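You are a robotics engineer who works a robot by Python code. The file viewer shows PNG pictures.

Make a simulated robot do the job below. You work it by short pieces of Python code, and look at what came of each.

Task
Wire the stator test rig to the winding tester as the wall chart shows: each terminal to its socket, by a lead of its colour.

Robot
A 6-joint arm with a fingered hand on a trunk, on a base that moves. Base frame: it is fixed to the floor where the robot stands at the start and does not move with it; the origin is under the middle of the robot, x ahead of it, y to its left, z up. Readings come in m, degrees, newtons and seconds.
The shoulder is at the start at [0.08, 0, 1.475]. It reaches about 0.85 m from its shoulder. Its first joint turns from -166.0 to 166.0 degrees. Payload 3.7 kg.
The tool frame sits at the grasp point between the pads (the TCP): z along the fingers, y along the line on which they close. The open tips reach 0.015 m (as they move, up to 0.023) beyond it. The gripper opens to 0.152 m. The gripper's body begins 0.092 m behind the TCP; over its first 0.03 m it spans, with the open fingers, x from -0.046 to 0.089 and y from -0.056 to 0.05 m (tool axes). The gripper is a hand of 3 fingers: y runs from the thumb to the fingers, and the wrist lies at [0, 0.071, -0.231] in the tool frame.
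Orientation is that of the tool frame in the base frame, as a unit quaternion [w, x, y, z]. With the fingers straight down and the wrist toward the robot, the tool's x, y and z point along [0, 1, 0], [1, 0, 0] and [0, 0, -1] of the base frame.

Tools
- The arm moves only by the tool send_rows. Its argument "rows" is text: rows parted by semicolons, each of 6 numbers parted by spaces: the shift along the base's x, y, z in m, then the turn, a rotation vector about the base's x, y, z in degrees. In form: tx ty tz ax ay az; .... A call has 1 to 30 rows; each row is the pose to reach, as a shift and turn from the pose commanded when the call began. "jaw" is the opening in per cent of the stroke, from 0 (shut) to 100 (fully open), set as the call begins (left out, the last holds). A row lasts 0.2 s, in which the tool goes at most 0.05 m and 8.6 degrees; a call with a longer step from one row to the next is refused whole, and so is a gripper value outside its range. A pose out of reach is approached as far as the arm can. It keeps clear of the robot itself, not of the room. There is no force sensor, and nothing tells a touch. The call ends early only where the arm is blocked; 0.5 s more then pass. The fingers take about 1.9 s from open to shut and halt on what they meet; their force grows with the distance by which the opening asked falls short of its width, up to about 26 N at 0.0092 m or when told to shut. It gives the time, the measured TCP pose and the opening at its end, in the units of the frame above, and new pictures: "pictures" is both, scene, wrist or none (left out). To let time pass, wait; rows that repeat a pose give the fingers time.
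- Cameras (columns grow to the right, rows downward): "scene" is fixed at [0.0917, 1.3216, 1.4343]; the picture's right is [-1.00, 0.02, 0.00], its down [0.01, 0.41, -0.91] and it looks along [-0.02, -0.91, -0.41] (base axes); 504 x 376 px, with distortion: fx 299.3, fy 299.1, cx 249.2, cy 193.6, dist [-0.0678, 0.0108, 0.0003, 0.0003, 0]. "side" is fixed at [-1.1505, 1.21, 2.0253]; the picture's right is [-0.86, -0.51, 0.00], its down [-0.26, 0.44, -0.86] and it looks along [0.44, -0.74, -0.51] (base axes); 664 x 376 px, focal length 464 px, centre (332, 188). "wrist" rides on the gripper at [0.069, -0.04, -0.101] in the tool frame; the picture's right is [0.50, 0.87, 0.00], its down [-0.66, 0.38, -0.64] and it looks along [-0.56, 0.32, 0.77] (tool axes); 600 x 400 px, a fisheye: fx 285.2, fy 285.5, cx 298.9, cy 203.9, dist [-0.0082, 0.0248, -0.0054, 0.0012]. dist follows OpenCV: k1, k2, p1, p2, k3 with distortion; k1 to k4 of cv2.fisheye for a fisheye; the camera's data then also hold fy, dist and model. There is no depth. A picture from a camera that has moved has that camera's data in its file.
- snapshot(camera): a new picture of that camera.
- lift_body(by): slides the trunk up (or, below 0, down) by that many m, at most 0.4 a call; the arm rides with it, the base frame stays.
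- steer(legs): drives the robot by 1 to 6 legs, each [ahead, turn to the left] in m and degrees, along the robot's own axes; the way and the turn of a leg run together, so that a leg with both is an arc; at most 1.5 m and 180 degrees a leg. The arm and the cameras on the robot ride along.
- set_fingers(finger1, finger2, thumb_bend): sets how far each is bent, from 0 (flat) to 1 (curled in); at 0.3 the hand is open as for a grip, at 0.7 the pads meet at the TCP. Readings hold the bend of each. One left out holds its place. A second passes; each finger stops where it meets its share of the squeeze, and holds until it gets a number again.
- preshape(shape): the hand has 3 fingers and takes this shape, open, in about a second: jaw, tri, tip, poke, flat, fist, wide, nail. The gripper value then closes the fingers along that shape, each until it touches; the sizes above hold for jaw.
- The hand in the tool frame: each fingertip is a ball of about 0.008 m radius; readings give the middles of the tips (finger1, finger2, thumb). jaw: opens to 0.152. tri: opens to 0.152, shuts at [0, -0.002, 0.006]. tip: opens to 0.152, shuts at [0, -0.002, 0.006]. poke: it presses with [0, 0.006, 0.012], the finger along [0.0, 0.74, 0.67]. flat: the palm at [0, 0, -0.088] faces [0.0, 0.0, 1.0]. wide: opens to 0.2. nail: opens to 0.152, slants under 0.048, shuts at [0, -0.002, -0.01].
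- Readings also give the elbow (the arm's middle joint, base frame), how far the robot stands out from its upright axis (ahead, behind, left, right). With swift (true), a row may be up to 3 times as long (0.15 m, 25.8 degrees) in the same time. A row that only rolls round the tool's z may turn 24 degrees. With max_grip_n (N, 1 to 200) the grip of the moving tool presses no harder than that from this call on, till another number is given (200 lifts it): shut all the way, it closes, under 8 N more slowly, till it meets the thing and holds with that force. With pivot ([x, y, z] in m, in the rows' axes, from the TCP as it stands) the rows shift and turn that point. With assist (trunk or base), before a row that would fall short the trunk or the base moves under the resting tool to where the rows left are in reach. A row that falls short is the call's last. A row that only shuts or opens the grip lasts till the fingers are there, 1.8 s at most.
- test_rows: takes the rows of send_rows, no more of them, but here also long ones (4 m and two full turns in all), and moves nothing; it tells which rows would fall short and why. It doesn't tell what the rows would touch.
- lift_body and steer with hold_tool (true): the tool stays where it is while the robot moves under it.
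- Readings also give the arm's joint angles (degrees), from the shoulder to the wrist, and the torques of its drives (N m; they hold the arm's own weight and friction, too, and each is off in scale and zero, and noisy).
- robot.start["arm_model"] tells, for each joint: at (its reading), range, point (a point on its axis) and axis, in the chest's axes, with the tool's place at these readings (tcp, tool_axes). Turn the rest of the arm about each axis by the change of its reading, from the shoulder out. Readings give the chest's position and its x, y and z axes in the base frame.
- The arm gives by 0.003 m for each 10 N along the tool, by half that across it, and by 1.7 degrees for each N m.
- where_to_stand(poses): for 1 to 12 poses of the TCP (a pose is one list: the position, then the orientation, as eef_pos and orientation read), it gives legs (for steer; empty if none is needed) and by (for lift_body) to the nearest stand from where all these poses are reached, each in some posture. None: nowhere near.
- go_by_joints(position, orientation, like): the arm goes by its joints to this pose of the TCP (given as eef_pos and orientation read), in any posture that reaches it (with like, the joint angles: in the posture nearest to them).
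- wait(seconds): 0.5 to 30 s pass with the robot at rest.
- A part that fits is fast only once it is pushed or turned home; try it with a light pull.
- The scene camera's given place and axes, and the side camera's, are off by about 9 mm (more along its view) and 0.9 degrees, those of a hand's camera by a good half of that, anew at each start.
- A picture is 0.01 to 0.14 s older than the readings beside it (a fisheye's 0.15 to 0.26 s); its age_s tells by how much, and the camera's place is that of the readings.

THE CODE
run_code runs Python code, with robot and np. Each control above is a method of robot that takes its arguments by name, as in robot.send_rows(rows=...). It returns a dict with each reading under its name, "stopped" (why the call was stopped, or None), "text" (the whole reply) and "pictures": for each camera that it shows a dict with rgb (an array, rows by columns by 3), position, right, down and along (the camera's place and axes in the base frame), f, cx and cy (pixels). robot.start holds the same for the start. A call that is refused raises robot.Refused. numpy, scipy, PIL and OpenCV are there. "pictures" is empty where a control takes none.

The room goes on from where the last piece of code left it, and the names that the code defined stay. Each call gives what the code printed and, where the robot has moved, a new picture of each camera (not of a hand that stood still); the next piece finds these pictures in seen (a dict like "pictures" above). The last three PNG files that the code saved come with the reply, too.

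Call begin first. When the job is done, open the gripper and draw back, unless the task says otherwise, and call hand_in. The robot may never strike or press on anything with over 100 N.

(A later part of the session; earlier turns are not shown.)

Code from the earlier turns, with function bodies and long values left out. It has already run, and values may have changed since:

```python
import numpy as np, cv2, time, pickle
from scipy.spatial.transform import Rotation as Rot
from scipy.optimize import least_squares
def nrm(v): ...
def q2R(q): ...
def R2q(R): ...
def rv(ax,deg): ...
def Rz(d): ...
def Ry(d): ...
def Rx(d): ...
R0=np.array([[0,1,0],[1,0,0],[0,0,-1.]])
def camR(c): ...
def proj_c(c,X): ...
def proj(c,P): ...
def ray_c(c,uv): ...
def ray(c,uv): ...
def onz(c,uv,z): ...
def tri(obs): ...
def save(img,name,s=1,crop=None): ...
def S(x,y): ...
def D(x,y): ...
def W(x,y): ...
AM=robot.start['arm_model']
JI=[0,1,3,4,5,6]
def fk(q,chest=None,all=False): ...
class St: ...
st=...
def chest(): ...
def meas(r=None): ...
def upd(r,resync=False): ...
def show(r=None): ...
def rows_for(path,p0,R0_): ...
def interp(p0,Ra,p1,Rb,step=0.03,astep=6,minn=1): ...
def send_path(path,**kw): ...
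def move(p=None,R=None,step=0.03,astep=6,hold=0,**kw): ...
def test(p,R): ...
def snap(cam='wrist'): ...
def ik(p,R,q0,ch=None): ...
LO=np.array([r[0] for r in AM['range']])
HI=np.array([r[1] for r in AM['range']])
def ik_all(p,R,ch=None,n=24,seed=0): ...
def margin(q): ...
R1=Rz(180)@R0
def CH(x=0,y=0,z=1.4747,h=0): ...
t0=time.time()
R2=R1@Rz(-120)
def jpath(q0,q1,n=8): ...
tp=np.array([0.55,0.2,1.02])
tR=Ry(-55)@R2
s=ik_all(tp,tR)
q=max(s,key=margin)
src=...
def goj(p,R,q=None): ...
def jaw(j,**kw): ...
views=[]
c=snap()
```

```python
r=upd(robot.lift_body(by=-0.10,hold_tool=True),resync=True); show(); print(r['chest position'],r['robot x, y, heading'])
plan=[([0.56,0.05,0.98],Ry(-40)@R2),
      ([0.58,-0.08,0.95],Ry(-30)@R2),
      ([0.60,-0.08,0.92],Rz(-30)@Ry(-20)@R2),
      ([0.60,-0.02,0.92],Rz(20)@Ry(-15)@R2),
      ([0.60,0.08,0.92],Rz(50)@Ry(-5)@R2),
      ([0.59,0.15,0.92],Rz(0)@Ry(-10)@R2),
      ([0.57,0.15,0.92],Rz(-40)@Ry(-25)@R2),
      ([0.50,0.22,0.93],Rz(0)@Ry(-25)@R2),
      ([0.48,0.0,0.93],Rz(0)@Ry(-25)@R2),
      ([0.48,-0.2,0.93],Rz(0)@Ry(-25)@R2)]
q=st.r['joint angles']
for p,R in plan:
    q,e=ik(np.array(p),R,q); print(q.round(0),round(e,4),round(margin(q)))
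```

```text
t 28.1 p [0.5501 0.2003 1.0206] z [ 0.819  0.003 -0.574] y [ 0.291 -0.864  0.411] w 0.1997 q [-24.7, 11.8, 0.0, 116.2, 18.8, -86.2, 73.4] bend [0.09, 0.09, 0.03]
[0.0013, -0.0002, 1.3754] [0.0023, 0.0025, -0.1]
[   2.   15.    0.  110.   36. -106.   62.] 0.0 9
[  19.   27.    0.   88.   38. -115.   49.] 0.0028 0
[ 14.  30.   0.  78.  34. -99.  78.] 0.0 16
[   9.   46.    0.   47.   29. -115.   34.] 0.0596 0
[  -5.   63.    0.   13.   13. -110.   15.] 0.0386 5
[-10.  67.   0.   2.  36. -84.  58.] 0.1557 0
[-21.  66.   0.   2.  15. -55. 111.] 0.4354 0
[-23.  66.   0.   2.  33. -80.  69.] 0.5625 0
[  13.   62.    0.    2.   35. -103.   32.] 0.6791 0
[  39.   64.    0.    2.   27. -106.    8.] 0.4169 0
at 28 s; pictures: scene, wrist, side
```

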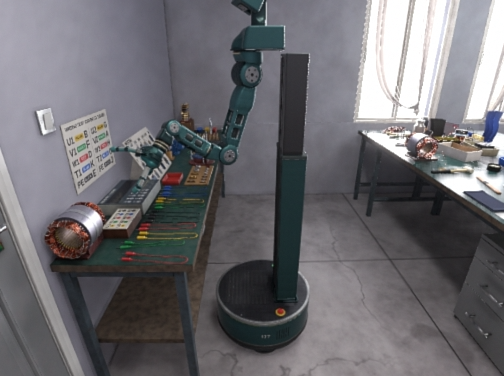

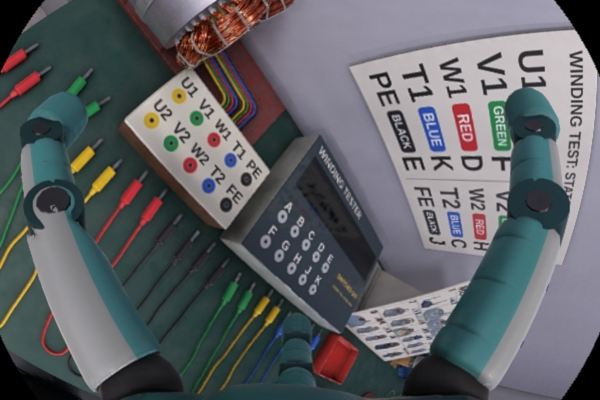

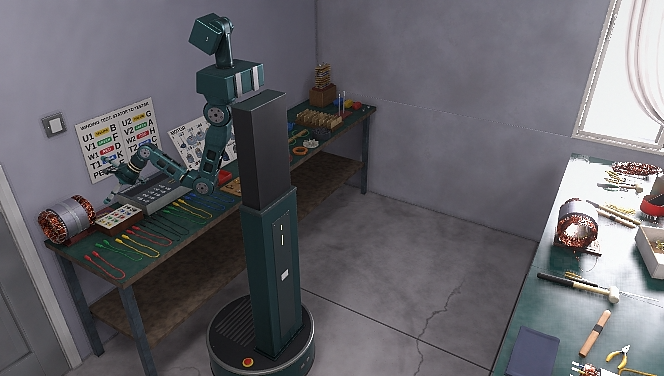

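```python
src=r'''
_p0,_Rt0,_pts0=fk([0]*7,all=True)
W_T=_Rt0.T@(_pts0[5]-_p0)
_S=_pts0[1]; _u=_pts0[3]-_S; _f=_pts0[5]-_pts0[3]
L1=np.hypot(_u[0],_u[2]); L2=np.hypot(_f[0],_f[2]); A1=np.arctan2(_u[0],-_u[2]); A2=np.arctan2(_f[0],-_f[2])
def ika(p,R,ch=None,flip=False):
    cp,cR=ch or chest()
    p=cR.T@(np.asarray(p,float)-cp); R=cR.T@R
    W=p+R@W_T-_S
    out=[]
    for sg in (1,-1):
        q1=-np.arctan2(sg*W[1],sg*W[0]); rho=sg*np.hypot(W[0],W[1]); d=np.hypot(rho,W[2])
        c=(d*d-L1*L1-L2*L2)/(2*L1*L2)
        if abs(c)>1: return []
        b=np.arccos(c); q4=b+A1-A2
        q2=np.arctan2(rho,-W[2])-np.arctan2(L2*np.sin(b),L1+L2*np.cos(b))-A1
        Ra=Rot.from_euler('ZY',[-q1,-(q2+q4)]).as_matrix()
        M=Ra.T@R@_Rt0.T
        a,bb,cc=Rot.from_matrix(M).as_euler('ZYZ')
        for (a_,b_,c_) in ((a,bb,cc),(a+np.pi,-bb,cc+np.pi)):
            q=np.degrees([q1,q2,0,q4,-a_,-b_,-c_]); q=(q+180)%360-180
            out.append(q)
    return out
def ikbest(p,R,ch=None):
    s=[q for q in ika(p,R,ch) if q[5]<0 and abs(q[0])<110]
    if not s: return None,-99
    q=max(s,key=margin); return q,margin(q)
'''
open('h5.py','w').write(src); exec(src)
print(W_T, ikbest(*meas()), st.r['joint angles'])
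zs=[1.47,1.42,1.37,1.32,1.27,1.22]
for name,p in [('U1',[0.65,0.25,0.84]),('FE',[0.6,0.11,0.84]),('A',[0.65,0.02,0.85]),('K',[0.6,-0.12,0.85])]:
    print(name)
    for tilt in (0,20,40):
        row=[]
        for yaw in range(-180,180,30):
            R=Rz(yaw)@Ry(tilt)@R2
            m=[ikbest(p,R,CH(z=z))[1] for z in zs]
            row.append('%4d:%3d@%.2f'%(yaw,max(m),zs[int(np.argmax(m))]) if max(m)>0 else '%4d:   -    '%yaw)
        print(' tilt',tilt,' '.join(row))
for y in (0.41,0.3,0.15,0,-0.15,-0.25):
    for th in (60,45,30):
        R=Ry(-(90-th))@R2
        print(y,th,[round(ikbest([0.52,y,0.77],R,CH(z=z))[1]) for z in zs])
```

```text
[ 0.      0.0707 -0.2305] (array([-24.7975,  11.6737,   0.    , 116.3517,  18.8203, -86.2387,  73.4203]), 28.76130899738085) [-24.7, 11.8, 0.0, 116.2, 18.8, -86.2, 73.4]
U1
 tilt 0 -180:   -     -150: 26@1.22 -120: 24@1.27  -90:  3@1.32  -60: 35@1.22  -30:   -        0:   -       30:   -       60:   -       90:   -      120:   -      150:   -    
 tilt 20 -180: 31@1.27 -150: 51@1.27 -120: 28@1.37  -90: 19@1.32  -60:   -      -30:   -        0:   -       30:   -       60:   -       90:   -      120:   -      150:   -    
 tilt 40 -180: 38@1.27 -150: 66@1.27 -120: 20@1.22  -90: 26@1.27  -60:   -      -30:   -        0:   -       30:   -       60:   -       90:   -      120:   -      150:   -    
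FE
 tilt 0 -180: 34@1.37 -150: 47@1.37 -120: 12@1.42  -90: 22@1.42  -60: 48@1.37  -30: 27@1.37    0:  7@1.27   30:   -       60:   -       90:   -      120:   -      150: 21@1.32
 tilt 20 -180: 45@1.42 -150: 60@1.42 -120:  5@1.22  -90: 36@1.42  -60: 37@1.32  -30:   -        0:   -       30:   -       60:   -       90:   -      120:   -      150: 26@1.37
 tilt 40 -180: 51@1.37 -150: 67@1.37 -120: 38@1.42  -90: 36@1.32  -60: 24@1.22  -30:   -        0:   -       30:   -       60:   -       90:   -      120:   -      150: 25@1.37
A
 tilt 0 -180: 37@1.32 -150: 38@1.37 -120:   -      -90: 33@1.37  -60: 40@1.32  -30: 23@1.27    0:   -       30:   -       60:   -       90:   -      120:   -      150: 13@1.22
 tilt 20 -180: 52@1.37 -150: 47@1.42 -120: 15@1.42  -90: 37@1.32  -60: 18@1.22  -30:   -        0:   -       30:   -       60:   -       90:   -      120:   -      150: 26@1.32
 tilt 40 -180: 64@1.37 -150: 52@1.42 -120: 31@1.37  -90: 34@1.27  -60:   -      -30:   -        0:   -       30:   -       60:   -       90:   -      120:   -      150: 29@1.32
K
 tilt 0 -180: 47@1.37 -150: 19@1.42 -120: 16@1.47  -90: 47@1.37  -60: 36@1.37  -30: 18@1.32    0:   -       30:   -       60:   -       90:   -      120:  6@1.27  150: 32@1.37
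 tilt 20 -180: 61@1.42 -150: 11@1.22 -120: 34@1.42  -90: 38@1.32  -60: 16@1.22  -30:   -        0:   -       30:   -       60:   -       90:   -      120: 19@1.37  150: 44@1.42
 tilt 40 -180: 65@1.37 -150: 33@1.47 -120: 43@1.37  -90: 27@1.22  -60:   -      -30:   -        0:   -       30:   -       60:   -       90:   -      120: 14@1.32  150: 48@1.42
0.41 60 [-99, -99, -99, 30, 51, 42]
0.41 45 [-99, -99, -99, 42, 59, 52]
0.41 30 [-99, -99, -99, 36, 57, 67]
0.3 60 [-99, -99, 50, 48, 38, 29]
0.3 45 [-99, 27, 55, 63, 52, 42]
0.3 30 [-99, -99, 50, 68, 63, 53]
0.15 60 [19, 54, 43, 33, 24, 15]
0.15 45 [28, 58, 60, 50, 40, 31]
0.15 30 [-99, 50, 66, 60, 47, 37]
0 60 [26, 40, 29, 20, 11, 3]
0 45 [32, 53, 43, 34, 26, 17]
0 30 [-99, 52, 58, 50, 42, 34]
-0.15 60 [-99, 31, 22, 12, 3, -5]
-0.15 45 [-99, 38, 31, 22, 13, 5]
-0.15 30 [-99, 22, 41, 32, 25, 18]
-0.25 60 [-99, -99, -99, 14, 4, -5]
-0.25 45 [-99, -99, 31, 21, 11, 3]
-0.25 30 [-99, -99, -99, 29, 20, 13]
at 28 s; pictures: none, as the robot has not moved
```

```python
def pathmargin(p0,Ra,p1,Rb,ch=None):
    ms=[];qs=[]
    for p,R in interp(np.array(p0,float),Ra,np.array(p1,float),Rb):
        q,m=ikbest(p,R,ch); ms.append(m); qs.append(q)
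    jump=max([np.abs(a-b).max() for a,b in zip(qs[:-1],qs[1:]) if a is not None and b is not None]+[0])
    return round(min(ms)),round(jump)
plan=[([0.58,0.10,0.95],Ry(-40)@R2),
      ([0.52,0.25,0.90],Ry(-35)@R2),
      ([0.52,0.05,0.90],Ry(-35)@R2),
      ([0.54,-0.15,0.90],Ry(-45)@R2),
      ([0.62,-0.05,0.89],Ry(-35)@R2),
      ([0.62,-0.05,0.89],Rz(-45)@Ry(-15)@R2),
      ([0.61,0.06,0.89],Rz(-60)@Ry(0)@R2),
      ([0.60,0.15,0.88],Rz(-60)@Ry(0)@R2),
      ([0.60,0.13,0.89],Rz(-90)@Ry(15)@R2),
      ([0.60,-0.04,0.89],Rz(-90)@Ry(15)@R2),
      ([0.60,0.12,0.90],Rz(-30)@Ry(-25)@R2)]
for z in (1.42,1.40,1.375):
    a=(st.p,st.R); o=[]
    for b in plan:
        o.append(pathmargin(*a,*b,CH(z=z))); a=b
    print(z,o)
```

```text
1.42 [(27, 4), (29, 4), (23, 5), (19, 5), (20, 6), (28, 6), (40, 6), (45, 3), (25, 5), (28, 4), (43, 3)]
1.4 [(23, 4), (26, 4), (20, 5), (15, 5), (17, 5), (24, 6), (36, 6), (44, 3), (22, 5), (25, 4), (39, 3)]
1.375 [(19, 4), (21, 4), (16, 5), (11, 5), (13, 5), (20, 6), (32, 7), (39, 3), (18, 5), (21, 4), (34, 3)]
at 28 s; pictures: none, as the robot has not moved
```

```python
upd(robot.preshape(shape='jaw')); jaw(100)
upd(robot.lift_body(by=0.025,hold_tool=True),resync=True)
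for p,R in plan:
    move(p,R,hold=2); c=snap(); c['q']=st.r['joint angles']; c['ch']=chest(); c['cp'],c['cR']=st.p.copy(),st.R.copy(); views.append(c)
    print((c['tp']-st.p).round(4),np.degrees(Rot.from_matrix(c['tR']@st.R.T).as_rotvec()).round(2),st.r['chest position'])
ims=[v['rgb'] for v in views]
save(np.vstack([np.hstack(ims[i:i+2]) for i in (0,2,4)]),'a.png')
save(np.vstack([np.hstack(ims[i:i+2]) for i in (6,8,10)]),'b.png')
```

```text
[-0.0001  0.      0.0007] [-0.28 -0.15  0.01] [0.0, 0.0007, 1.3984]
[ 0.001   0.     -0.0007] [-0.06 -0.27 -0.46] [0.0005, 0.0003, 1.3984]
[ 0.001  -0.001  -0.0008] [ 0.05  0.18 -0.37] [0.0005, 0.0007, 1.3984]
[-0.0003 -0.0002  0.0006] [ 0.15 -0.05 -0.33] [0.0005, -0.0001, 1.3984]
[-0.0004  0.0005  0.0009] [-0.02 -0.22 -0.21] [-0.0001, -0.0002, 1.3984]
[0.0012 0.0012 0.001 ] [-0.05 -0.08 -0.31] [0.0007, 0.0001, 1.3983]
[0.0001 0.0005 0.0018] [-0.36 -0.02 -0.13] [0.0003, -0.0001, 1.3984]
[-0.0006 -0.0012 -0.0009] [-0.36 -0.02 -0.02] [-0.0001, -0.0001, 1.3992]
[-0.0004  0.0003  0.0005] [-0.2   0.4  -0.37] [-0.0001, 0.0004, 1.3993]
[-0.0008 -0.0002  0.0004] [-0.11  0.32 -0.22] [0.0003, 0.0005, 1.3998]
[0.0002 0.0002 0.0006] [-0.38  0.02 -0.31] [0.0003, 0.0003, 1.3998]
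at 51 s; pictures: scene, wrist, side, a.png, b.png
```

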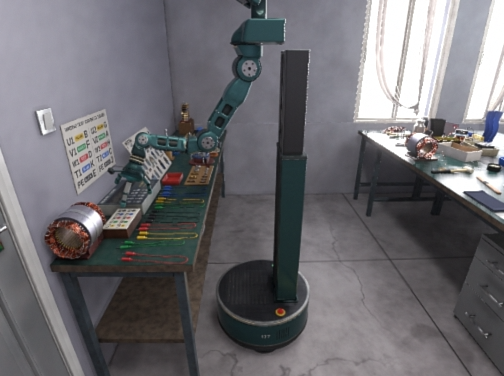

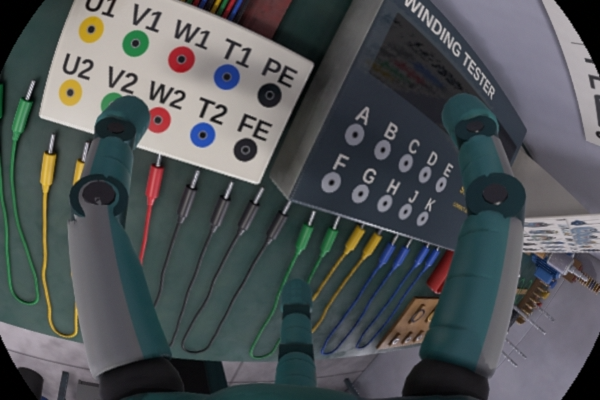

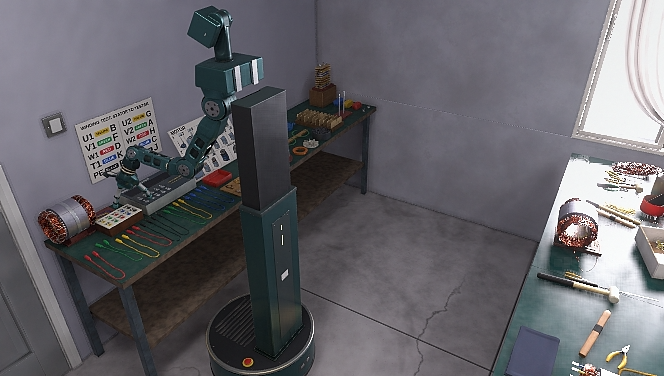

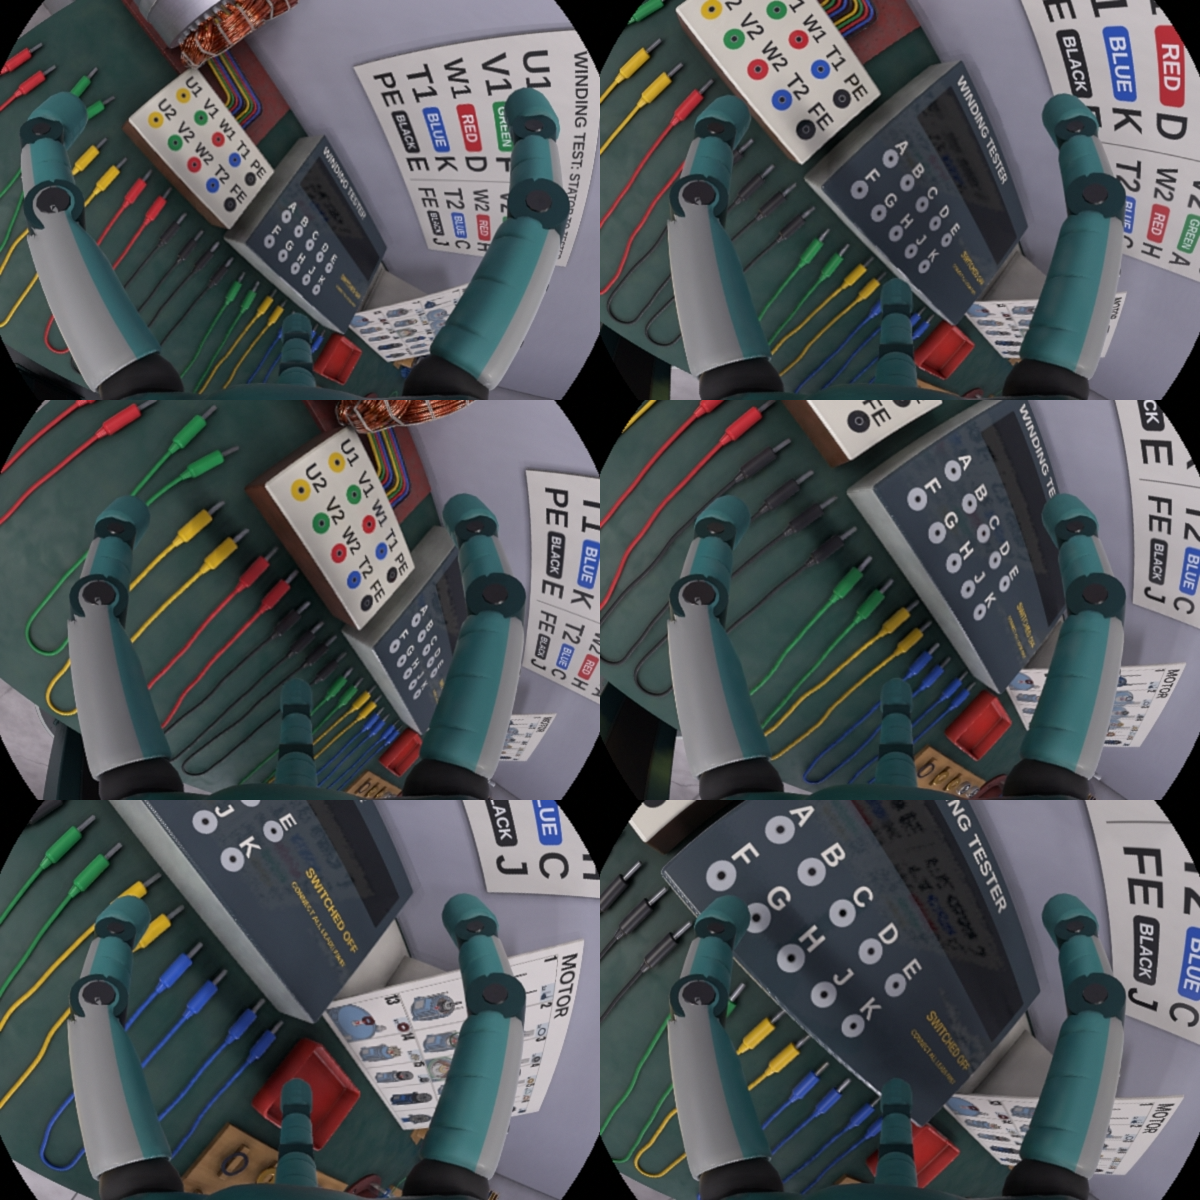

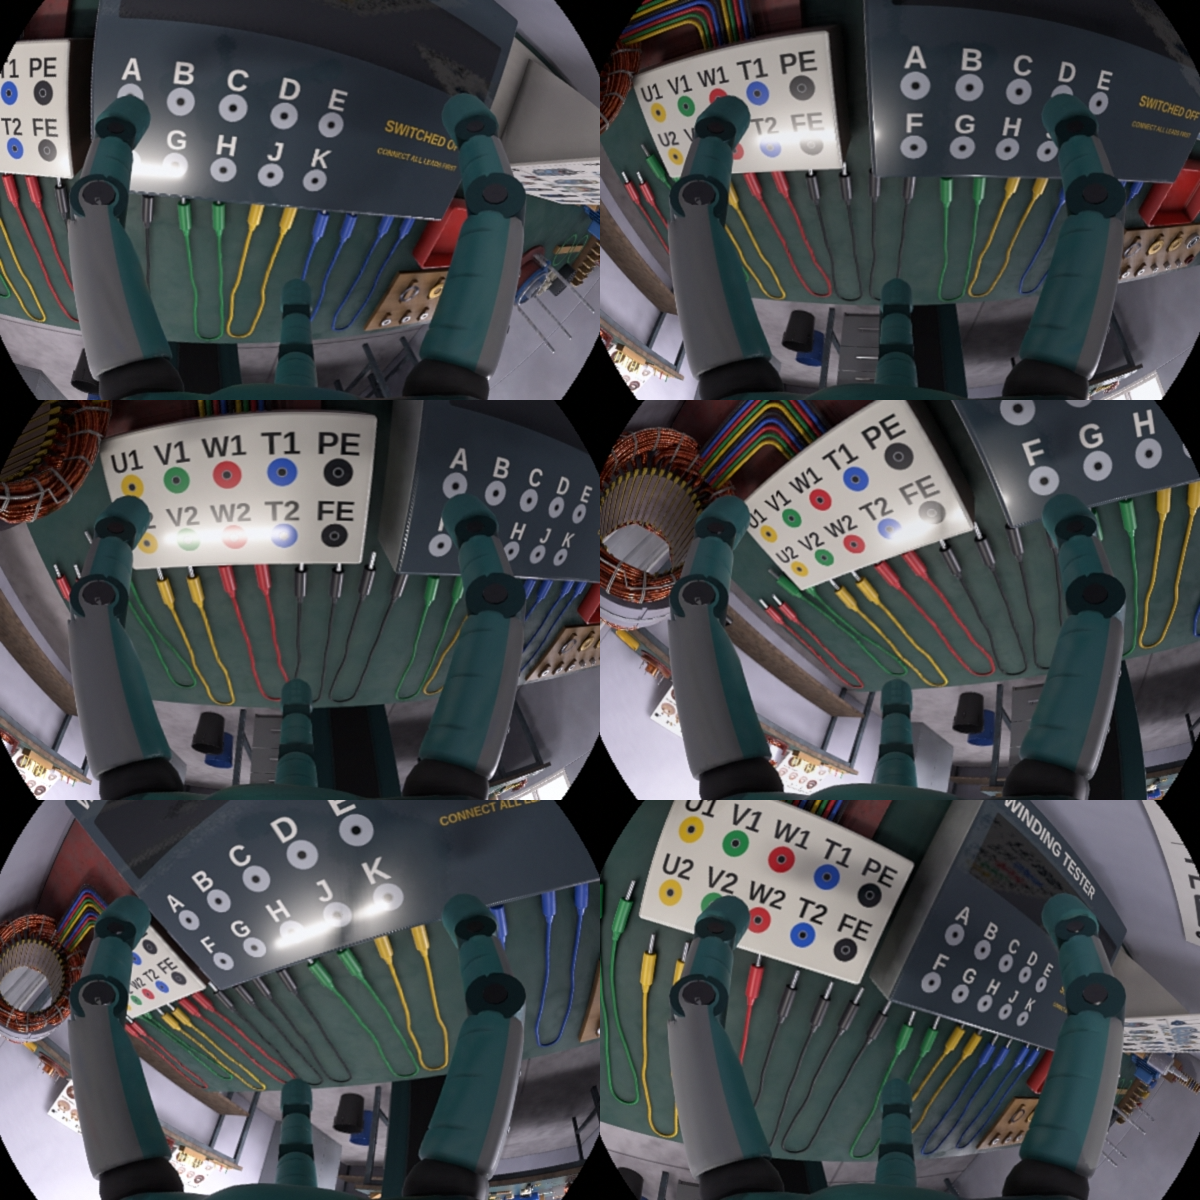

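```python
src=r'''
TN=['U1','V1','W1','T1','PE','U2','V2','W2','T2','FE']; SN=list('ABCDEFGHJK')
def ortho(c,x0,x1,y0,y1,z,res=0.0005):
    # picture: up = +x, left = +y
    xs=np.arange(x1,x0,-res); ys=np.arange(y1,y0,-res)
    X,Y=np.meshgrid(xs,ys,indexing='ij')
    uv=proj(c,np.c_[X.ravel(),Y.ravel(),np.full(X.size,z)]).astype(np.float32).reshape(X.shape+(2,))
    return cv2.remap(c['rgb'],uv[...,0],uv[...,1],cv2.INTER_CUBIC)
def find_sock(c,P,search=0.008,res=0.0002):
    h=search+0.012
    im=ortho(c,P[0]-h,P[0]+h,P[1]-h,P[1]+h,P[2],res).astype(np.float32)
    gx=cv2.Sobel(cv2.GaussianBlur(im,(0,0),2),cv2.CV_32F,1,0); gy=cv2.Sobel(cv2.GaussianBlur(im,(0,0),2),cv2.CV_32F,0,1)
    n=int(0.0115/res); yy,xx=np.mgrid[-n:n+1,-n:n+1]; rr=np.hypot(xx,yy)+1e-6
    w=np.exp(-((rr*res-RING)/0.0005)**2); w/=w.sum()
    s=cv2.filter2D(gx,-1,(w*xx/rr).astype(np.float32))+cv2.filter2D(gy,-1,(w*yy/rr).astype(np.float32))
    s=np.linalg.norm(s,axis=2); m=int(0.012/res); ss=s[m:-m,m:-m]
    i,j=np.unravel_index(np.argmax(ss),ss.shape); i+=m; j+=m
    X=np.array([P[0]+h-i*res,P[1]+h-j*res,P[2]])
    # completeness of the ring
    a=np.linspace(0,2*np.pi,24,endpoint=False); ii=np.round(i+np.sin(a)*RING/res).astype(int); jj=np.round(j+np.cos(a)*RING/res).astype(int)
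    g=gx[ii,jj]*np.cos(a)[:,None]+gy[ii,jj]*np.sin(a)[:,None]; gm=g.mean(0); k=g@gm/(gm@gm+1e-9)
    return X,float(ss.max()),float(k.min())
'''
open('h6.py','w').write(src); exec(src)
v=views
U1=tri([(v[0],W(403,210)),(v[2],(337,62)),(v[8],(131,86)),(v[11],(90,29))]); FE=tri([(v[0],W(506,450)),(v[2],(366,203)),(v[8],(333,135)),(v[11],(245,149))])
A=tri([(v[0],W(630,475)),(v[3],(353,69)),(v[7],(315,86)),(v[5],(180,30))]); K=tri([(v[0],W(696,636)),(v[3],(379,212)),(v[6],(314,180)),(v[5],(253,226))])
print(U1,FE,A,K)
save(ortho(v[8],0.55,0.70,0.07,0.30,U1[0][2],0.0002),'a.png')
save(ortho(v[5],0.55,0.70,-0.16,0.07,A[0][2],0.0002),'b.png')
```

```text
(array([0.6408, 0.2573, 0.8106]), [2.7, 3.3, 2.6, 2.3]) (array([0.5975, 0.1229, 0.8088]), [3.1, 2.5, 2.6, 1.3]) (array([0.6418, 0.047 , 0.8204]), [2.0, 2.2, 3.2, 7.3]) (array([ 0.5981, -0.0849,  0.823 ]), [1.3, 1.7, 2.6, 4.6])
at 51 s; pictures: a.png, b.png
```

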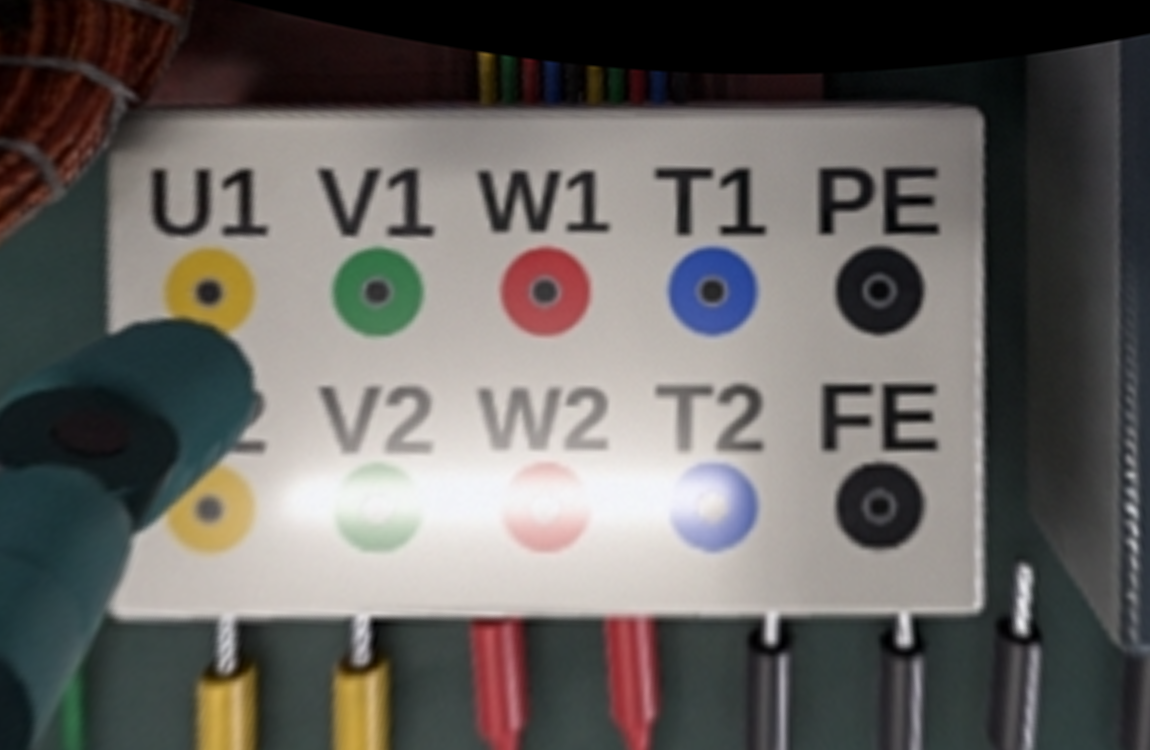

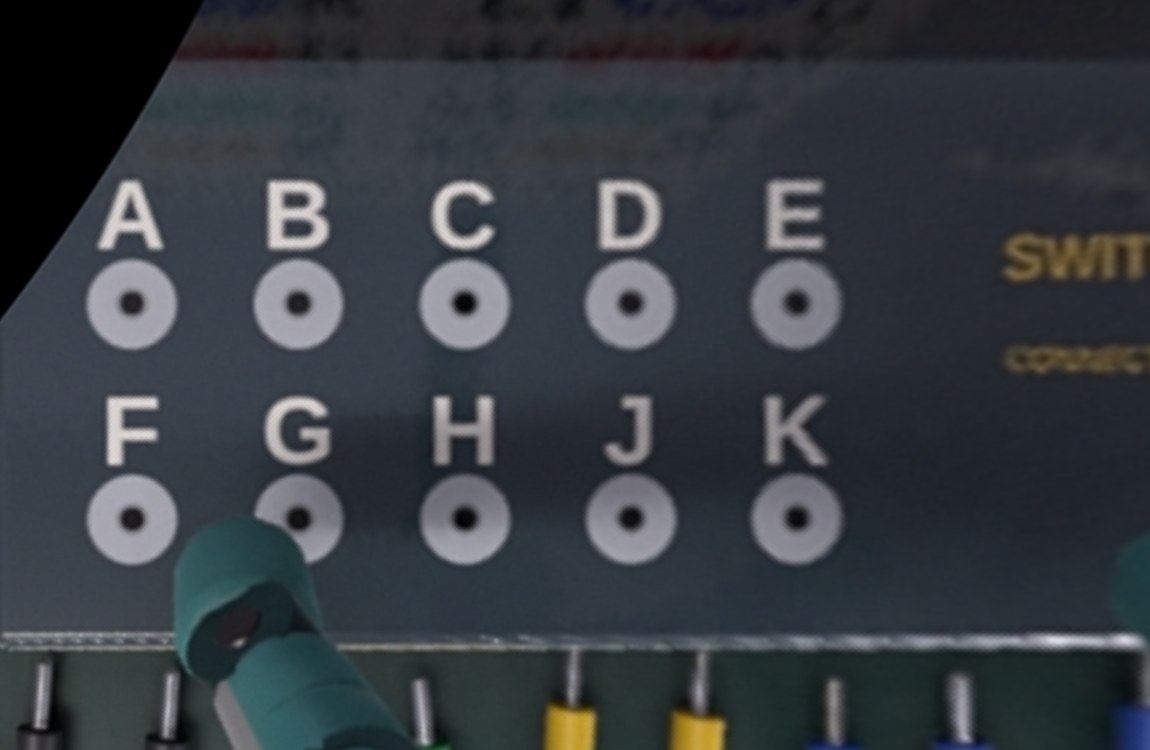

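```python
RING=0.009
def grid(p0,dx=-0.0435,dy=-0.0335): return [np.array(p0)+[dx*(i//5),dy*(i%5),0] for i in range(10)]
SOCK=dict(zip(TN,grid(U1[0]))); SOCK.update(zip(SN,grid(A[0]+[0,0.001,0],dy=-0.0333)))
names=TN+SN
def detect(c,search=0.007):
    o={}
    for n in names:
        uv=proj(c,SOCK[n])[0]
        if not(15<uv[0]<585 and 12<uv[1]<388): continue
        X,s,k=find_sock(c,SOCK[n],search)
        if k>0.35 and s>20: o[n]=proj(c,X)[0]
    return o
for c in views:
    c['obs']=detect(c); print(len(c['obs']),end=' ')
CP0=np.mean([c['tR'].T@(c['position']-c['tp']) for c in views],0); CR0=Rot.from_matrix([c['tR'].T@camR(c) for c in views]).mean().as_matrix()
print(CP0,CR0)
print('scatter',np.std([c['tR'].T@(c['position']-c['tp']) for c in views],0))
def ba(views,posefn,sp=0.0006,sa=0.2):
    nv=len(views)
    def unpack(x):
        cp=CP0+x[:3]; cR=Rot.from_rotvec(x[3:6]).as_matrix()@CR0
        g=x[6:16]; S={}
        for k,(nm,b) in enumerate(((TN,U1[0]),(SN,A[0]))):
            Rr=Rz(g[k*4+3])
            for i,n in enumerate(nm): S[n]=b+g[k*4:k*4+3]+Rr@np.array([(-0.0435+g[8])*(i//5),(-0.0335+g[9])*(i%5),0])
        return cp,cR,S,x[16:].reshape(nv,6)
    def f(x):
        cp,cR,S,d=unpack(x); res=[]
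        for c,dd in zip(views,d):
            tp,tR=posefn(c); tp=tp+dd[:3]; tR=Rot.from_rotvec(dd[3:]).as_matrix()@tR
            ns=list(c['obs'])
            if ns:
                X=(np.array([S[n] for n in ns])-(tp+tR@cp))@(tR@cR)
                res.append(((proj_c(c,X)-np.array([c['obs'][n] for n in ns]))/0.25).ravel())
            res.append(dd[:3]/sp); res.append(dd[3:]/np.radians(sa))
        res.append(x[:3]/0.005); res.append(x[3:6]/np.radians(0.6))
        return np.concatenate(res)
    s=least_squares(f,np.zeros(16+6*nv),loss='soft_l1',x_scale=0.001)
    return s,unpack(s.x)
for nm,fn in [('meas',lambda c:(c['tp'],c['tR'])),('cmd',lambda c:(c.get('cp',c['tp']),c.get('cR',c['tR']))),('cam',lambda c:(c['position']-camR(c)@CR0.T@CP0,camR(c)@CR0.T)),('fk',lambda c:fk(c['q'],c['ch']) if 'q' in c else (c['tp'],c['tR']))]:
    s,(cp,cR,S_,d)=ba(views,fn)
    print(nm,'cost',round(s.cost,1),'dcam',s.x[:3],np.degrees(s.x[3:6]).round(2),'U1',S_['U1'],'A',S_['A'],s.x[[9,13,14,15]],'pose sd',d[:,:3].std(0),np.degrees(d[:,3:].std(0)).round(2))
```

```text
20 17 20 11 3 9 9 13 12 11 12 18 [ 0.0699 -0.0391 -0.1004] [[ 0.4999 -0.6628 -0.5575]
 [ 0.8661  0.3824  0.3221]
 [-0.0003 -0.6438  0.7652]]
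scatter [0.0013 0.0009 0.0008]
meas cost 43.1 dcam [ 0.0033  0.0004 -0.0047] [-0.18 -0.02  0.11] U1 [0.6413 0.2584 0.8125] A [0.642  0.0475 0.8226] [-0.094  -0.1104 -0.0005 -0.0005] pose sd [0.0006 0.0008 0.0009] [0.16 0.13 0.19]
cmd cost 39.7 dcam [ 0.0035  0.0021 -0.0071] [-0.36 -0.01  0.28] U1 [0.6402 0.2571 0.8145] A [0.6409 0.046  0.8246] [-0.0856 -0.0987 -0.0005 -0.0006] pose sd [0.0004 0.0008 0.0004] [0.13 0.16 0.24]
cam cost 42.8 dcam [ 0.0043  0.001  -0.0022] [-0.22 -0.05  0.29] U1 [0.6438 0.2569 0.8109] A [0.6438 0.0463 0.8209] [-0.2817 -0.2985 -0.0004 -0.0005] pose sd [0.0008 0.0009 0.0006] [0.12 0.15 0.17]
fk cost 36.3 dcam [ 0.0039  0.0001 -0.0027] [-0.23 -0.03  0.18] U1 [0.6431 0.2587 0.8111] A [0.6434 0.0479 0.8211] [-0.2073 -0.2206 -0.0005 -0.0005] pose sd [0.0005 0.0008 0.0006] [0.11 0.15 0.15]
at 51 s; pictures: none, as the robot has not moved
```

```python
def fused(c):
    L=[(c['tp'],c['tR']),(c['pos0']-c['R0']@CR0.T@CP0,c['R0']@CR0.T)]
    if 'q' in c: L.append(fk(c['q'],c['ch']))
    return np.mean([a for a,b in L],0),Rot.from_matrix([b for a,b in L]).mean().as_matrix()
for c in views: c['pos0']=c['position'].copy(); c['R0']=camR(c)
s,(CP,CR,SOCK,d)=ba(views,fused,0.0005,0.12)
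print(s.cost,CP,s.x[:3],np.degrees(s.x[3:6]),s.x[[9,13,14,15]],d[:,:3].std(0),np.degrees(d[:,3:].std(0)))
for n in ['U1','PE','U2','FE','A','E','F','K']: print(n,SOCK[n])
def setpose(c,tp,tR):
    c['fp'],c['fR']=tp,tR
    c['position']=tp+tR@CP; M=tR@CR; c['right'],c['down'],c['along']=M.T.copy()
for c,dd in zip(views,d):
    tp,tR=fused(c); setpose(c,tp+dd[:3],Rot.from_rotvec(dd[3:]).as_matrix()@tR)
    print((c['fp']-c.get('cp',c['tp'])).round(4),np.degrees(Rot.from_matrix(c['fR']@c.get('cR',c['tR']).T).as_rotvec()).round(2))
v=views
save(np.hstack([ortho(v[2],0.46,0.58,0.14,0.36,0.769,0.0003),ortho(v[3],0.46,0.58,-0.06,0.14,0.769,0.0003)]),'a.png')
save(np.hstack([ortho(v[11],0.46,0.58,0.14,0.36,0.769,0.0003),ortho(v[1],0.46,0.58,-0.06,0.14,0.769,0.0003)]),'b.png')
save(v[2]['rgb'],'c.png',5,(80,0,320,220))
```

```text
48.34406051121327 [ 0.0738 -0.0382 -0.1043] [ 0.0039  0.0008 -0.0039] [-0.2192 -0.04    0.2226] [-0.2152 -0.2323 -0.0005 -0.0005] [0.0006 0.0008 0.0005] [0.1078 0.0937 0.1593]
U1 [0.6426 0.2577 0.8121]
PE [0.6421 0.1216 0.8121]
U2 [0.5986 0.2579 0.8121]
FE [0.5981 0.1218 0.8121]
A [0.6428 0.0468 0.8222]
E [ 0.6423 -0.0893  0.8222]
F [0.5989 0.047  0.8222]
K [ 0.5983 -0.0891  0.8222]
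[-0.0006  0.0001 -0.001 ] [-0.12  0.26  0.23]
[ 0.001  -0.0011 -0.0006] [-0.15 -0.24 -0.01]
[ 0.0011 -0.0008  0.0006] [-0.18 -0.38 -0.5 ]
[-0.0003 -0.0013 -0.0003] [ 0.06  0.08 -0.43]
[-0.0008  0.0005  0.0002] [ 0.14 -0.07 -0.34]
[ 0.0002 -0.0001  0.0005] [-0.06 -0.22 -0.21]
[ 0.0009 -0.0004  0.0014] [-0.   -0.05  0.06]
[0.0005 0.0014 0.0002] [-0.38  0.01 -0.17]
[0.0009 0.     0.0006] [-0.39 -0.06 -0.1 ]
[0.001  0.0003 0.0004] [-0.09  0.26 -0.18]
[-0.0002 -0.0007  0.0008] [-0.03  0.33 -0.22]
[ 0.0003 -0.0012  0.0009] [ 0.05  0.03 -0.7 ]
at 51 s; pictures: a.png, b.png, c.png
```

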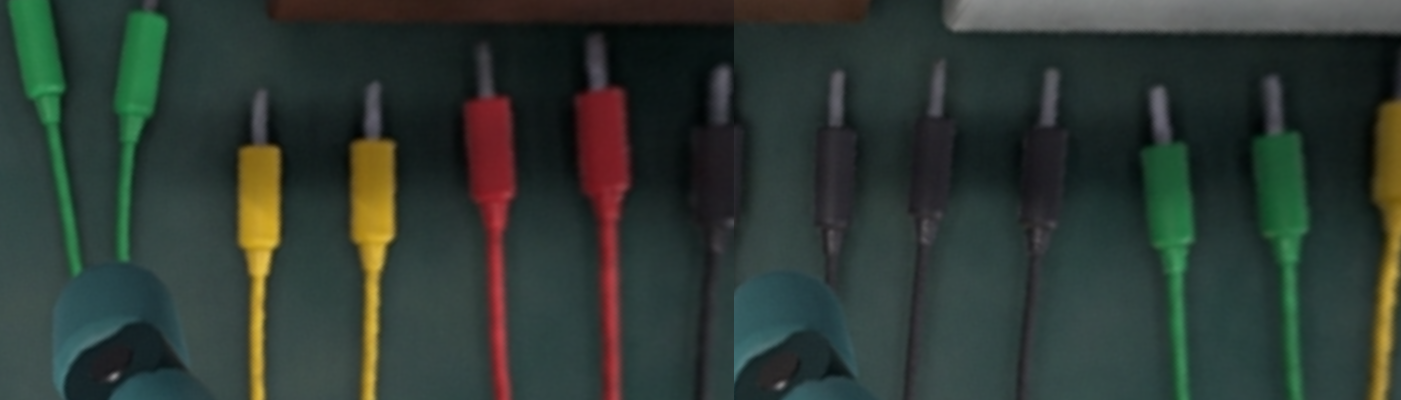

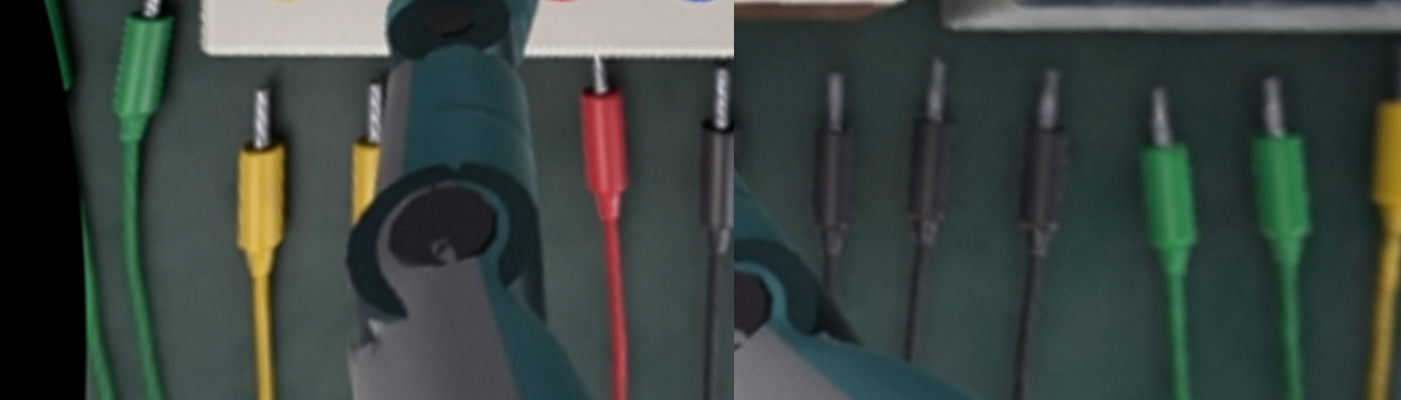

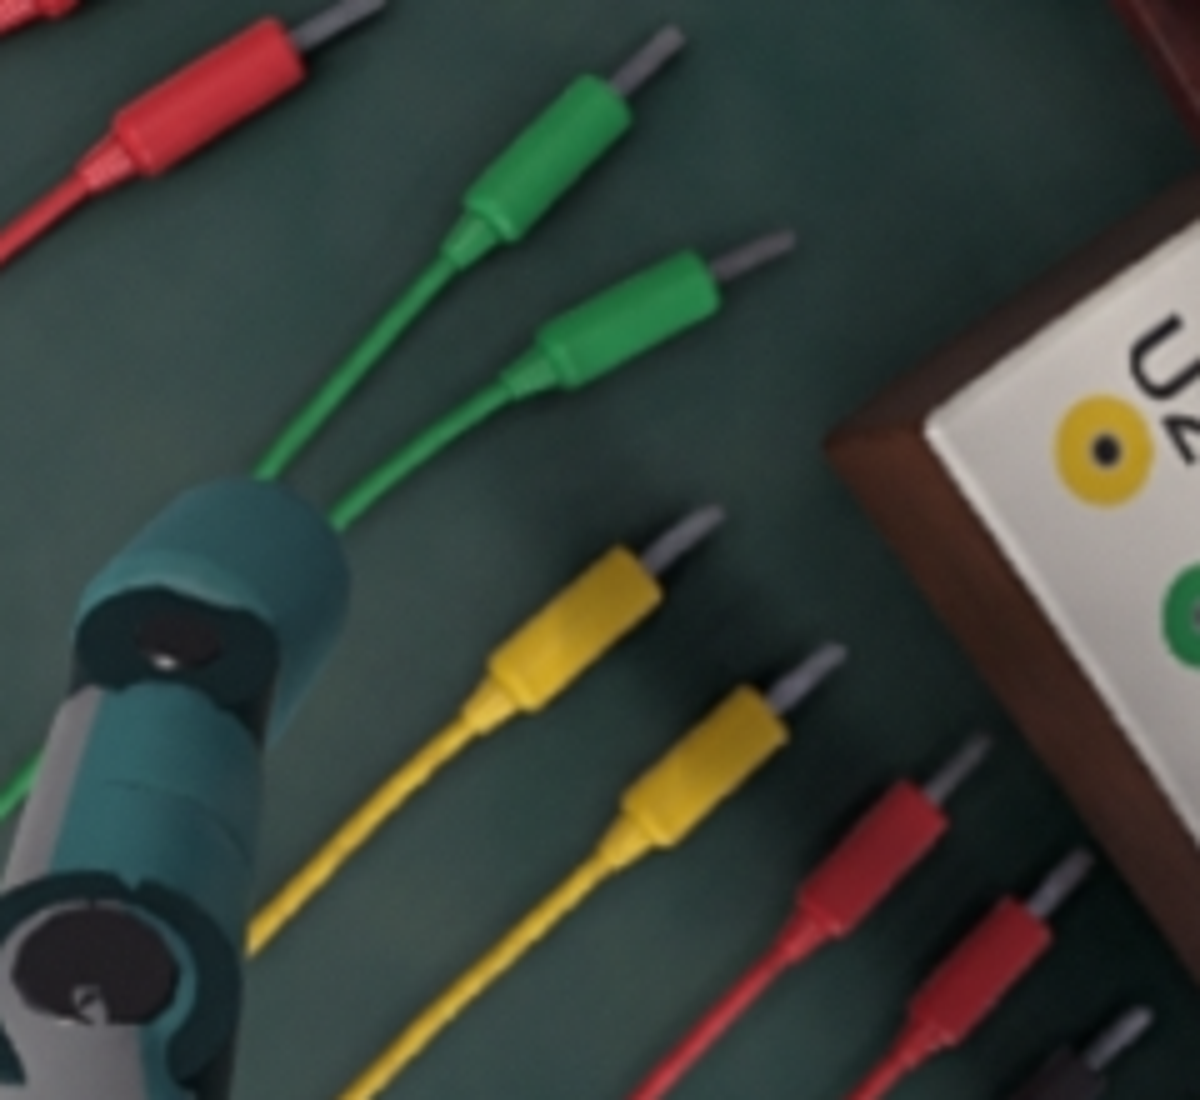

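```python
src=r'''
def look():
    c=snap(); c['q']=st.r['joint angles']; c['ch']=chest(); c['cp'],c['cR']=st.p.copy(),st.R.copy()
    c['pos0']=c['position'].copy(); c['R0']=camR(c); c['tips']=np.array(st.r['fingertips'])
    tp,tR=fused(c); setpose(c,tp,tR); return c
def tproj(c,Pt): return proj_c(c,(np.atleast_2d(Pt)-CP)@CR)
def zoom(c,crop=(200,100,400,260),s=5,marks=None,tips=False,lines=None):
    x0,y0,x1,y1=crop
    im=cv2.resize(np.ascontiguousarray(c['rgb'][y0:y1,x0:x1]),None,fx=s,fy=s,interpolation=cv2.INTER_CUBIC)
    def T(uv): return (int(round((uv[0]-x0+.5)*s-.5)),int(round((uv[1]-y0+.5)*s-.5)))
    if tips:
        for t in c['tips']:
            cv2.circle(im,T(tproj(c,t)[0]),int(0.008/np.linalg.norm(t-CP)*285*s),(255,255,0),1)
    for m in (marks if marks is not None else []): cv2.drawMarker(im,T(m),(255,0,255),cv2.MARKER_CROSS,12,1)
    for L in (lines or []): cv2.polylines(im,[np.array([T(u) for u in L],np.int32)],False,(0,255,255),1)
    return im
def fing(**kw):
    r=robot.set_fingers(**kw); upd(r); return r
'''
open('h7.py','w').write(src); exec(src)
move([0.60,0.17,0.90],Rz(-30)@Ry(-25)@R2)
upd(robot.preshape(shape='tip'))
ims=[]
for j in (22,15,10,5):
    r=jaw(j); upd(robot.wait(seconds=0.5)); c=look(); print(j,r['gripper_width'],st.r['fingertips'],st.r['bend'])
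    ims.append(zoom(c,(180,120,420,290),3,marks=tproj(c,[[0,0,z] for z in (-0.02,-0.01,0,0.01,0.02,0.03)]),tips=True))
save(np.vstack([np.hstack(ims[:2]),np.hstack(ims[2:])]),'a.png')
```

```text
22 0.0345 [[0.0228, 0.0129, 0.0055], [-0.0217, 0.0121, 0.0062], [0.0003, -0.0242, 0.0064]] [0.61, 0.61, 0.61]
15 0.0221 [[0.0166, 0.0096, 0.0063], [-0.0177, 0.0102, 0.0065], [0.0001, -0.019, 0.0064]] [0.64, 0.64, 0.64]
10 0.015 [[0.0131, 0.0081, 0.0063], [-0.0129, 0.0081, 0.0062], [0.0001, -0.0149, 0.0057]] [0.66, 0.66, 0.66]
5 0.008 [[0.0106, 0.0063, 0.0062], [-0.0104, 0.0063, 0.0059], [0.0005, -0.0121, 0.0062]] [0.68, 0.69, 0.68]
at 61 s; pictures: scene, wrist, side, a.png
```

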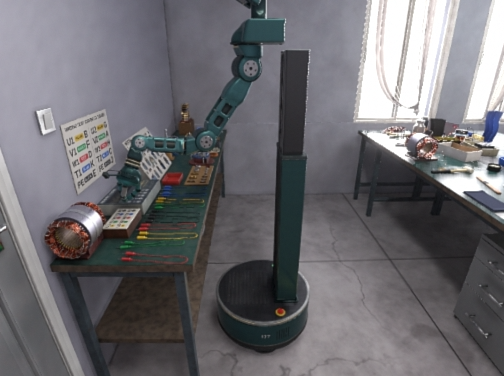

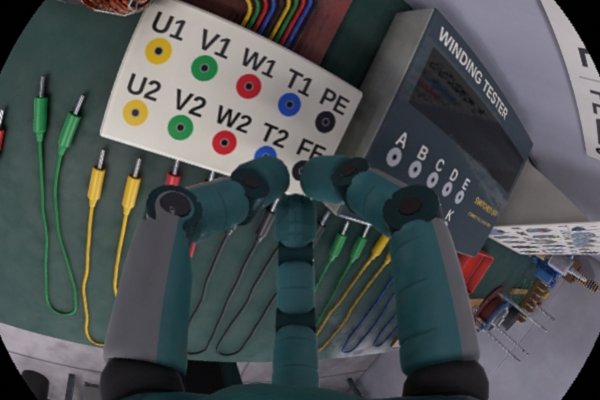

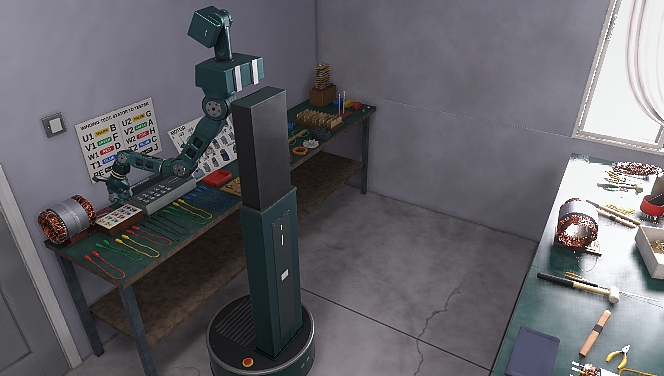

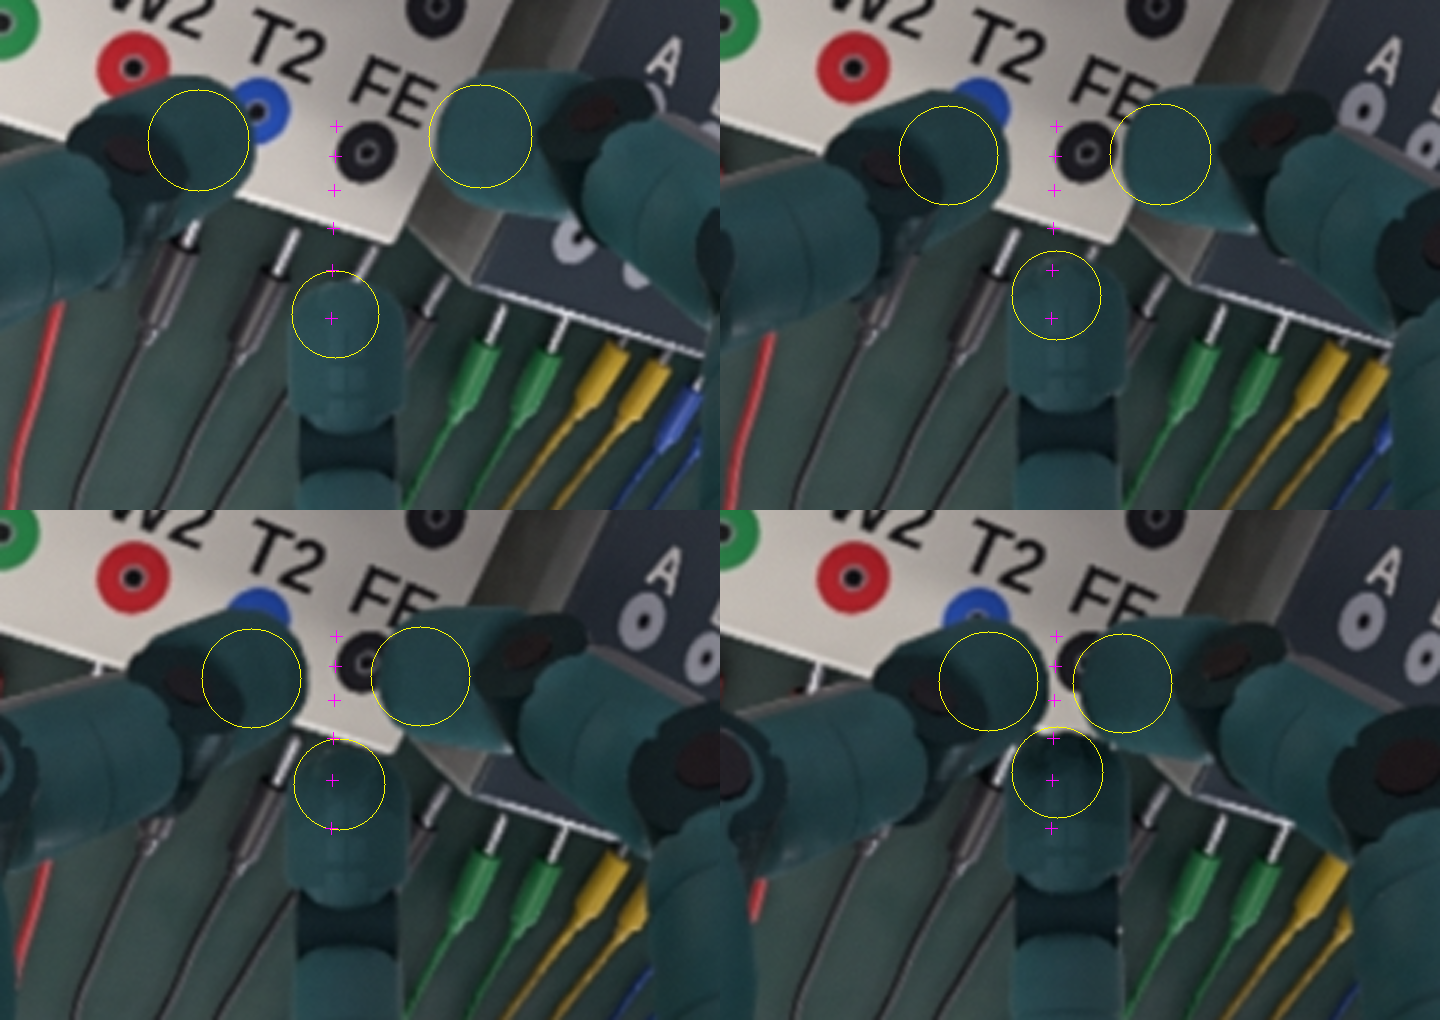

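```python
def tray(c,uv): return ray_c(c,uv)@CR.T
def onplane_t(c,uv,n,d):
    r=tray(c,uv); n=np.array(n,float); return CP+r*((d-CP@n)/(r@n))[:,None]
print('distal joint',onplane_t(c,[(180+(925-720)/3,120+(695-510)/3)],[1,0,0],0.009))
print('knuckle',onplane_t(c,[(173,203)],[1,0,0],0.010))
ims=[]
for kw in [dict(finger1=0.5),dict(thumb_bend=0.7,finger2=0.7),dict(finger1=0.6,thumb_bend=0.6,finger2=0.6),dict(finger1=0.8),dict(finger1=0.9),dict(finger1=1.0),dict(finger1=0.1)]:
    r=fing(**kw); c=look(); print(kw,r['gripper_width'],r['fingertips'],r['bend'])
    ims.append(c['rgb'])
save(np.vstack([np.hstack(ims[1:3]),np.hstack(ims[3:5]),np.hstack(ims[5:7])]),'a.png')
```

```text
distal joint [[ 0.009  -0.0233 -0.0157]]
knuckle [[ 0.01   -0.0454 -0.0425]]
{'finger1': 0.5} 0.0375 [[0.0399, 0.0232, 0.0061], [-0.0104, 0.0063, 0.0059], [0.0005, -0.0121, 0.0062]] [0.51, 0.69, 0.68]
{'thumb_bend': 0.7, 'finger2': 0.7} 0.0362 [[0.0403, 0.0233, 0.0052], [-0.0068, 0.0037, 0.0058], [0.0, -0.0089, 0.0073]] [0.5, 0.7, 0.7]
{'finger1': 0.6, 'thumb_bend': 0.6, 'finger2': 0.6} 0.0331 [[0.0246, 0.0138, 0.0056], [-0.0224, 0.0129, 0.0061], [0.0, -0.027, 0.0061]] [0.59, 0.61, 0.6]
{'finger1': 0.8} 0.0128 [[-0.0056, -0.0027, -0.0078], [-0.0235, 0.0136, 0.0059], [0.0, -0.027, 0.0061]] [0.79, 0.6, 0.6]
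{'finger1': 0.9} 0.025 [[-0.0158, -0.0095, -0.0271], [-0.0235, 0.0136, 0.0059], [0.0, -0.0261, 0.0048]] [0.9, 0.6, 0.61]
{'finger1': 1.0} 0.0357 [[-0.0188, -0.0116, -0.0455], [-0.0235, 0.0136, 0.0059], [-0.0006, -0.0202, 0.0001]] [0.99, 0.6, 0.61]
{'finger1': 0.1} 0.0114 [[0.0065, 0.0041, -0.0082], [-0.0235, 0.0136, 0.0059], [-0.0006, -0.0202, 0.0001]] [0.74, 0.6, 0.61]
at 69 s; pictures: scene, wrist, side, a.png
```

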